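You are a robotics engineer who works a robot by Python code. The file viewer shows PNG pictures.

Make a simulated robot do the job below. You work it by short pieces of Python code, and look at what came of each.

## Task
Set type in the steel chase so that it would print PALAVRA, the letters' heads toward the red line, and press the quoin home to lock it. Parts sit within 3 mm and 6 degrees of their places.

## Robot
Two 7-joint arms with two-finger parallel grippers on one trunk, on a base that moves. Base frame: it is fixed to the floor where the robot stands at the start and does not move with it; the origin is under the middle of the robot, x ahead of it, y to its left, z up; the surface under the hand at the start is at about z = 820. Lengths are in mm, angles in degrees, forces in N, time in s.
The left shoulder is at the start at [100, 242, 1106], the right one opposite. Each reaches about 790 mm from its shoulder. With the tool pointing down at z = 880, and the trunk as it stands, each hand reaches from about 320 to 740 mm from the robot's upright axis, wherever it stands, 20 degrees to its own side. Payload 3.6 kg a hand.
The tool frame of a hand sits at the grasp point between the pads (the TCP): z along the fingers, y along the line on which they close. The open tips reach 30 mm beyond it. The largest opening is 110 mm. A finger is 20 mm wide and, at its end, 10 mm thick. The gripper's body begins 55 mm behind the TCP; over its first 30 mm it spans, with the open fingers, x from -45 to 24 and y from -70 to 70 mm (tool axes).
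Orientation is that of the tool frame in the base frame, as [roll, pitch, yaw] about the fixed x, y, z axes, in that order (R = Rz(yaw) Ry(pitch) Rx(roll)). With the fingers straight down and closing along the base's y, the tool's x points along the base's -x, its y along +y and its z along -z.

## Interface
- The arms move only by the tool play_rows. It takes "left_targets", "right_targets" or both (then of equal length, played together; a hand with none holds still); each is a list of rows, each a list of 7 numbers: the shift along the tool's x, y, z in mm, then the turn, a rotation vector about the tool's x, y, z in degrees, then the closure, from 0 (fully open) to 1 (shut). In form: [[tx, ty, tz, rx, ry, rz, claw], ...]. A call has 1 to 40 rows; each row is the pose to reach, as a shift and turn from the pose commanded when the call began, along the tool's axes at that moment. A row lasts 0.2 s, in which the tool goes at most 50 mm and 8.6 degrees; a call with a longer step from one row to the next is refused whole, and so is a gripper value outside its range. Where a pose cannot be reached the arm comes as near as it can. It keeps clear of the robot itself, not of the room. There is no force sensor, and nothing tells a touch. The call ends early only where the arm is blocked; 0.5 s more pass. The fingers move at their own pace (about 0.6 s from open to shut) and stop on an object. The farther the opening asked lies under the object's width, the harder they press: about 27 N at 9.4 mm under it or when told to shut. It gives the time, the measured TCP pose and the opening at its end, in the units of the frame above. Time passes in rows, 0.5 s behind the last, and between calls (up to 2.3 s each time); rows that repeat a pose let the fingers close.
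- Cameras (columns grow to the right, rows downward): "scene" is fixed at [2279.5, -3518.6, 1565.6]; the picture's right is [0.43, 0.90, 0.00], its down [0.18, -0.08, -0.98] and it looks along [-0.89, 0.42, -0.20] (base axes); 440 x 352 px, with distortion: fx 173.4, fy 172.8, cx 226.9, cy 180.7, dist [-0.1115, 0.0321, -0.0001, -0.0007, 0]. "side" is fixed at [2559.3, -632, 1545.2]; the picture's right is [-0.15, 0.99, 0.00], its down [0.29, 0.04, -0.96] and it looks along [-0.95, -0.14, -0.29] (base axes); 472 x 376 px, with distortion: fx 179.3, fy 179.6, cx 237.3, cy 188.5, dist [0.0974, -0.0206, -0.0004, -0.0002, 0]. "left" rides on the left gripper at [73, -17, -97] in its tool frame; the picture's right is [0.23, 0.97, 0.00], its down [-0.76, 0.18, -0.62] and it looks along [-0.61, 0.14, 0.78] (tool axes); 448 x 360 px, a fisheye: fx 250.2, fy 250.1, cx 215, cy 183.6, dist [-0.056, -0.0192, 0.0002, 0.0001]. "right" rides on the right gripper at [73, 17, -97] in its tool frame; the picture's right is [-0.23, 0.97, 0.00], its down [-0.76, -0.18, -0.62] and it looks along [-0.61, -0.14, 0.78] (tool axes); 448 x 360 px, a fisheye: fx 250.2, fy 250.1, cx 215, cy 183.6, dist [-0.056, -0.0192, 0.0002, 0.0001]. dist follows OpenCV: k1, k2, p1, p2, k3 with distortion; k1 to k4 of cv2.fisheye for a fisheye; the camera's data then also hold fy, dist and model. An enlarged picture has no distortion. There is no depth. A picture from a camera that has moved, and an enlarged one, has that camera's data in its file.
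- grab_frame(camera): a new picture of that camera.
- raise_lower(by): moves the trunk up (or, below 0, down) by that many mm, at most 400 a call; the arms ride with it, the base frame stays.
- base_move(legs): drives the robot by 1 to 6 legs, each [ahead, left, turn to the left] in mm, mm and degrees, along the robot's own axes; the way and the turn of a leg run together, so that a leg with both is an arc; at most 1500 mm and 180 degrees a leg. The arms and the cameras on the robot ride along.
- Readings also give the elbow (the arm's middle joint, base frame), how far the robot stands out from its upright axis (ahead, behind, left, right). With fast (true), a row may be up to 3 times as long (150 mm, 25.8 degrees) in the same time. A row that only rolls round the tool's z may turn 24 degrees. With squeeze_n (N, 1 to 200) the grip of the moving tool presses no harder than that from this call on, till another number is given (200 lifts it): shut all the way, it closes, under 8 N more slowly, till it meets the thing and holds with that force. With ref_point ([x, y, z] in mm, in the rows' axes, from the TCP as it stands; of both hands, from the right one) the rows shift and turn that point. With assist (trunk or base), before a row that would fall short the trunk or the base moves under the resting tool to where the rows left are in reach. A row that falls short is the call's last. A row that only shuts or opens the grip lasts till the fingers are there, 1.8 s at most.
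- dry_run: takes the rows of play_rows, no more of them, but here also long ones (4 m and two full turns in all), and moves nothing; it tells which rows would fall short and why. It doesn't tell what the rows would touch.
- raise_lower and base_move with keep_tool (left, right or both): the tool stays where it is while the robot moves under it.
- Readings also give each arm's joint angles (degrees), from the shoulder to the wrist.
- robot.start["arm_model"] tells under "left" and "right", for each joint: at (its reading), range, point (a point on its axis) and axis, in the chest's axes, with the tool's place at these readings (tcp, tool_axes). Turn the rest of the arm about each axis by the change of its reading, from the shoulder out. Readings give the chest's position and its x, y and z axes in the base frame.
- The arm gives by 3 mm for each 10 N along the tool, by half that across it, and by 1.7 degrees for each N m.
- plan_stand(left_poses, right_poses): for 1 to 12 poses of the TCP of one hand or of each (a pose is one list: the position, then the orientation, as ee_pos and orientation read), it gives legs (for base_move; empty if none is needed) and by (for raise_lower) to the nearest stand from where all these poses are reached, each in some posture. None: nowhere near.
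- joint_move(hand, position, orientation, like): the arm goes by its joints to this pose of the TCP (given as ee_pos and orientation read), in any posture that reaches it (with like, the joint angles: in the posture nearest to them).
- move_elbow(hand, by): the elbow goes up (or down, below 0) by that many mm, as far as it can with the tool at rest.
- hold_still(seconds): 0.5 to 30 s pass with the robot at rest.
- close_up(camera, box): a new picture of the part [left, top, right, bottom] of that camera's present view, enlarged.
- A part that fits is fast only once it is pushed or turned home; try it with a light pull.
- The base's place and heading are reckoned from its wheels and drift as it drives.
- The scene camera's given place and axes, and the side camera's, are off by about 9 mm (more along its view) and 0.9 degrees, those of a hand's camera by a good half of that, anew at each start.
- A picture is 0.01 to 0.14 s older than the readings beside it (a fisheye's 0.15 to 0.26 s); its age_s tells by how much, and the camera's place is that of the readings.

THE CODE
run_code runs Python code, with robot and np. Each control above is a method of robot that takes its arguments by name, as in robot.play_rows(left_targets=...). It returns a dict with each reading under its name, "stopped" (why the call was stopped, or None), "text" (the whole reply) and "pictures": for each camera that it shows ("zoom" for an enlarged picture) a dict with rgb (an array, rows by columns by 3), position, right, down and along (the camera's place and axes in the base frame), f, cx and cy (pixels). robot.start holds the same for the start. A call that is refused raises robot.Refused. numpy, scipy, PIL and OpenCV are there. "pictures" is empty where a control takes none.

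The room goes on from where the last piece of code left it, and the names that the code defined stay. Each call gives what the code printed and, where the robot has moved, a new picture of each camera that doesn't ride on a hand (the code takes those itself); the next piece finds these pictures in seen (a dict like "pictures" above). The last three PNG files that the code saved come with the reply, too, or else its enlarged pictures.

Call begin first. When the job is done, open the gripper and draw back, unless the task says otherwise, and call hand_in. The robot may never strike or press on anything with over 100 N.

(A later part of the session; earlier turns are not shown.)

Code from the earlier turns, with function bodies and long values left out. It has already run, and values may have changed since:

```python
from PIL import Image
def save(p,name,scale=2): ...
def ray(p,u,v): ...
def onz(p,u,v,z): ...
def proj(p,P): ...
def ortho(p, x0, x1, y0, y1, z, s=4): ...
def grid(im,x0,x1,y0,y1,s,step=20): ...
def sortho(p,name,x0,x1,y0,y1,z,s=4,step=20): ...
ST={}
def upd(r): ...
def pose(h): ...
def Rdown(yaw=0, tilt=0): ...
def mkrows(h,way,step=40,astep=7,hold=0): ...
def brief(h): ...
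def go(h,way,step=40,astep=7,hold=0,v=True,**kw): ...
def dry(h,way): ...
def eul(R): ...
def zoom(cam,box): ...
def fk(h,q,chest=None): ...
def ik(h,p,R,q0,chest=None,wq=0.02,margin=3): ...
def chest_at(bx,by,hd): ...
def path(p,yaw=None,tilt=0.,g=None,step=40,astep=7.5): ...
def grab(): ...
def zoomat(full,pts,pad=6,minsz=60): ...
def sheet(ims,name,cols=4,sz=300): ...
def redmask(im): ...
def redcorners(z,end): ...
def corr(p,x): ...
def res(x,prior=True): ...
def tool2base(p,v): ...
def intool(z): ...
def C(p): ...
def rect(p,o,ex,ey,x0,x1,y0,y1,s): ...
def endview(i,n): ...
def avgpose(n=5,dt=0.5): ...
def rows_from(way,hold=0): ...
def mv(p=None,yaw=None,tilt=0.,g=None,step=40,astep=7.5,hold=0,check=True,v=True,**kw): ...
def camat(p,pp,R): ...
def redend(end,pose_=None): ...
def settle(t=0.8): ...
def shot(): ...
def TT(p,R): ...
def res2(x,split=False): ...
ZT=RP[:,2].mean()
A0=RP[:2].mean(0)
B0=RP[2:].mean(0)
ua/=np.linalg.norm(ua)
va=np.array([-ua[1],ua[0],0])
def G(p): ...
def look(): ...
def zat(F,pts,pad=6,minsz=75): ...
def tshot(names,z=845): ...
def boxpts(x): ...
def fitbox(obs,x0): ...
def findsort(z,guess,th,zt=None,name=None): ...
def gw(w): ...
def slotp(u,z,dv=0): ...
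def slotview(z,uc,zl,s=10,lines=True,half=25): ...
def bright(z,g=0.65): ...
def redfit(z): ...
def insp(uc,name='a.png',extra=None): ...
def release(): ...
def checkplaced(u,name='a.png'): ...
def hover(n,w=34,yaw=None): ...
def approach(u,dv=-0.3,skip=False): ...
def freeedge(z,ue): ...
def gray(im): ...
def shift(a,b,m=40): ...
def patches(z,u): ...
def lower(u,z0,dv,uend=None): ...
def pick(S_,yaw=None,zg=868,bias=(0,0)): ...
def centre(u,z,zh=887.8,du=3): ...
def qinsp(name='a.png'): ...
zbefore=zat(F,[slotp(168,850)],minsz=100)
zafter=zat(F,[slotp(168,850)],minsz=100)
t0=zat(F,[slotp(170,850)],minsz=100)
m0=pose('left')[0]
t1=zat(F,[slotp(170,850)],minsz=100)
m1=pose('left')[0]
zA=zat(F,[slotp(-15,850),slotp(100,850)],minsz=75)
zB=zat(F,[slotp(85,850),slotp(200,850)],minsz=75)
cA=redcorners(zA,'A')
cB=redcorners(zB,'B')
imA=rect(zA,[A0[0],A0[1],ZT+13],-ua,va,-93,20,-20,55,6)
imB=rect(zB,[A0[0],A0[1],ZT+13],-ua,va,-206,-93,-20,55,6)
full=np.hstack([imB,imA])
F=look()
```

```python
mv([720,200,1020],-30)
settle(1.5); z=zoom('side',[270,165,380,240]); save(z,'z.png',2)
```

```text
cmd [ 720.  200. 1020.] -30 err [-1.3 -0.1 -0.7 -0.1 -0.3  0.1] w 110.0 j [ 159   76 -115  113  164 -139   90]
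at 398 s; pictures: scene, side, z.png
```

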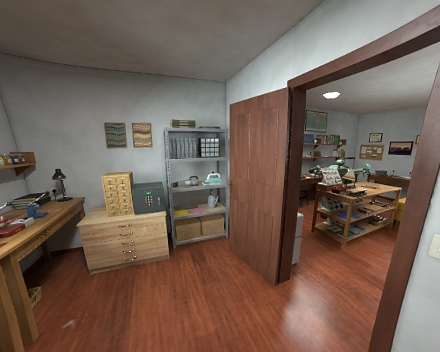

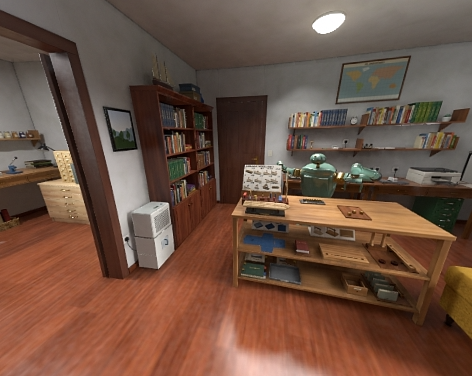

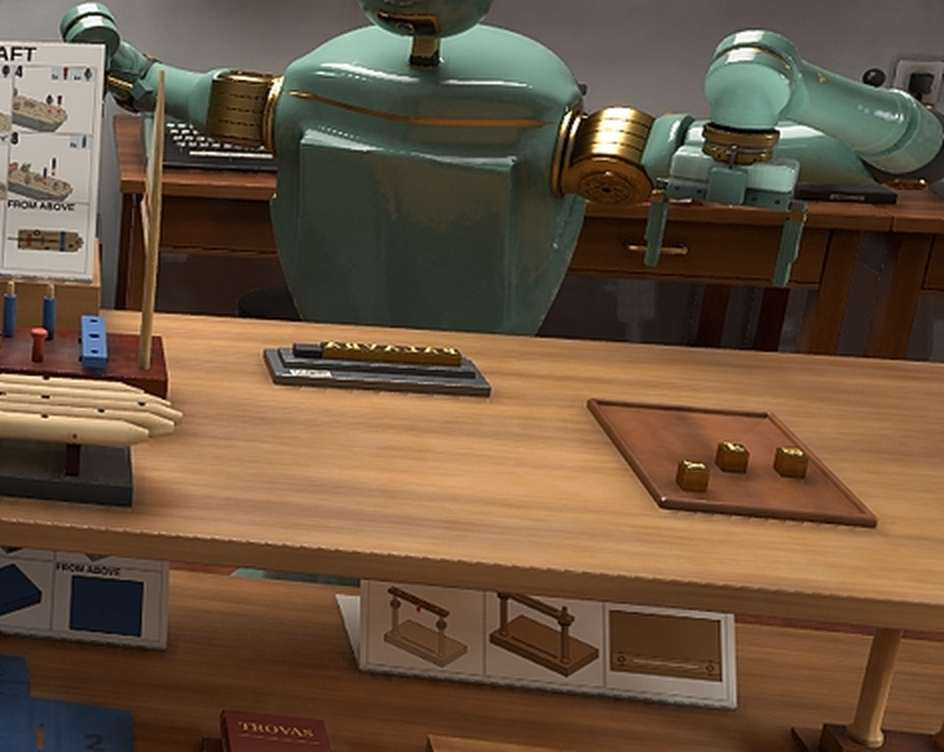

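Request:
hand_in()

```text
Handed in.
```

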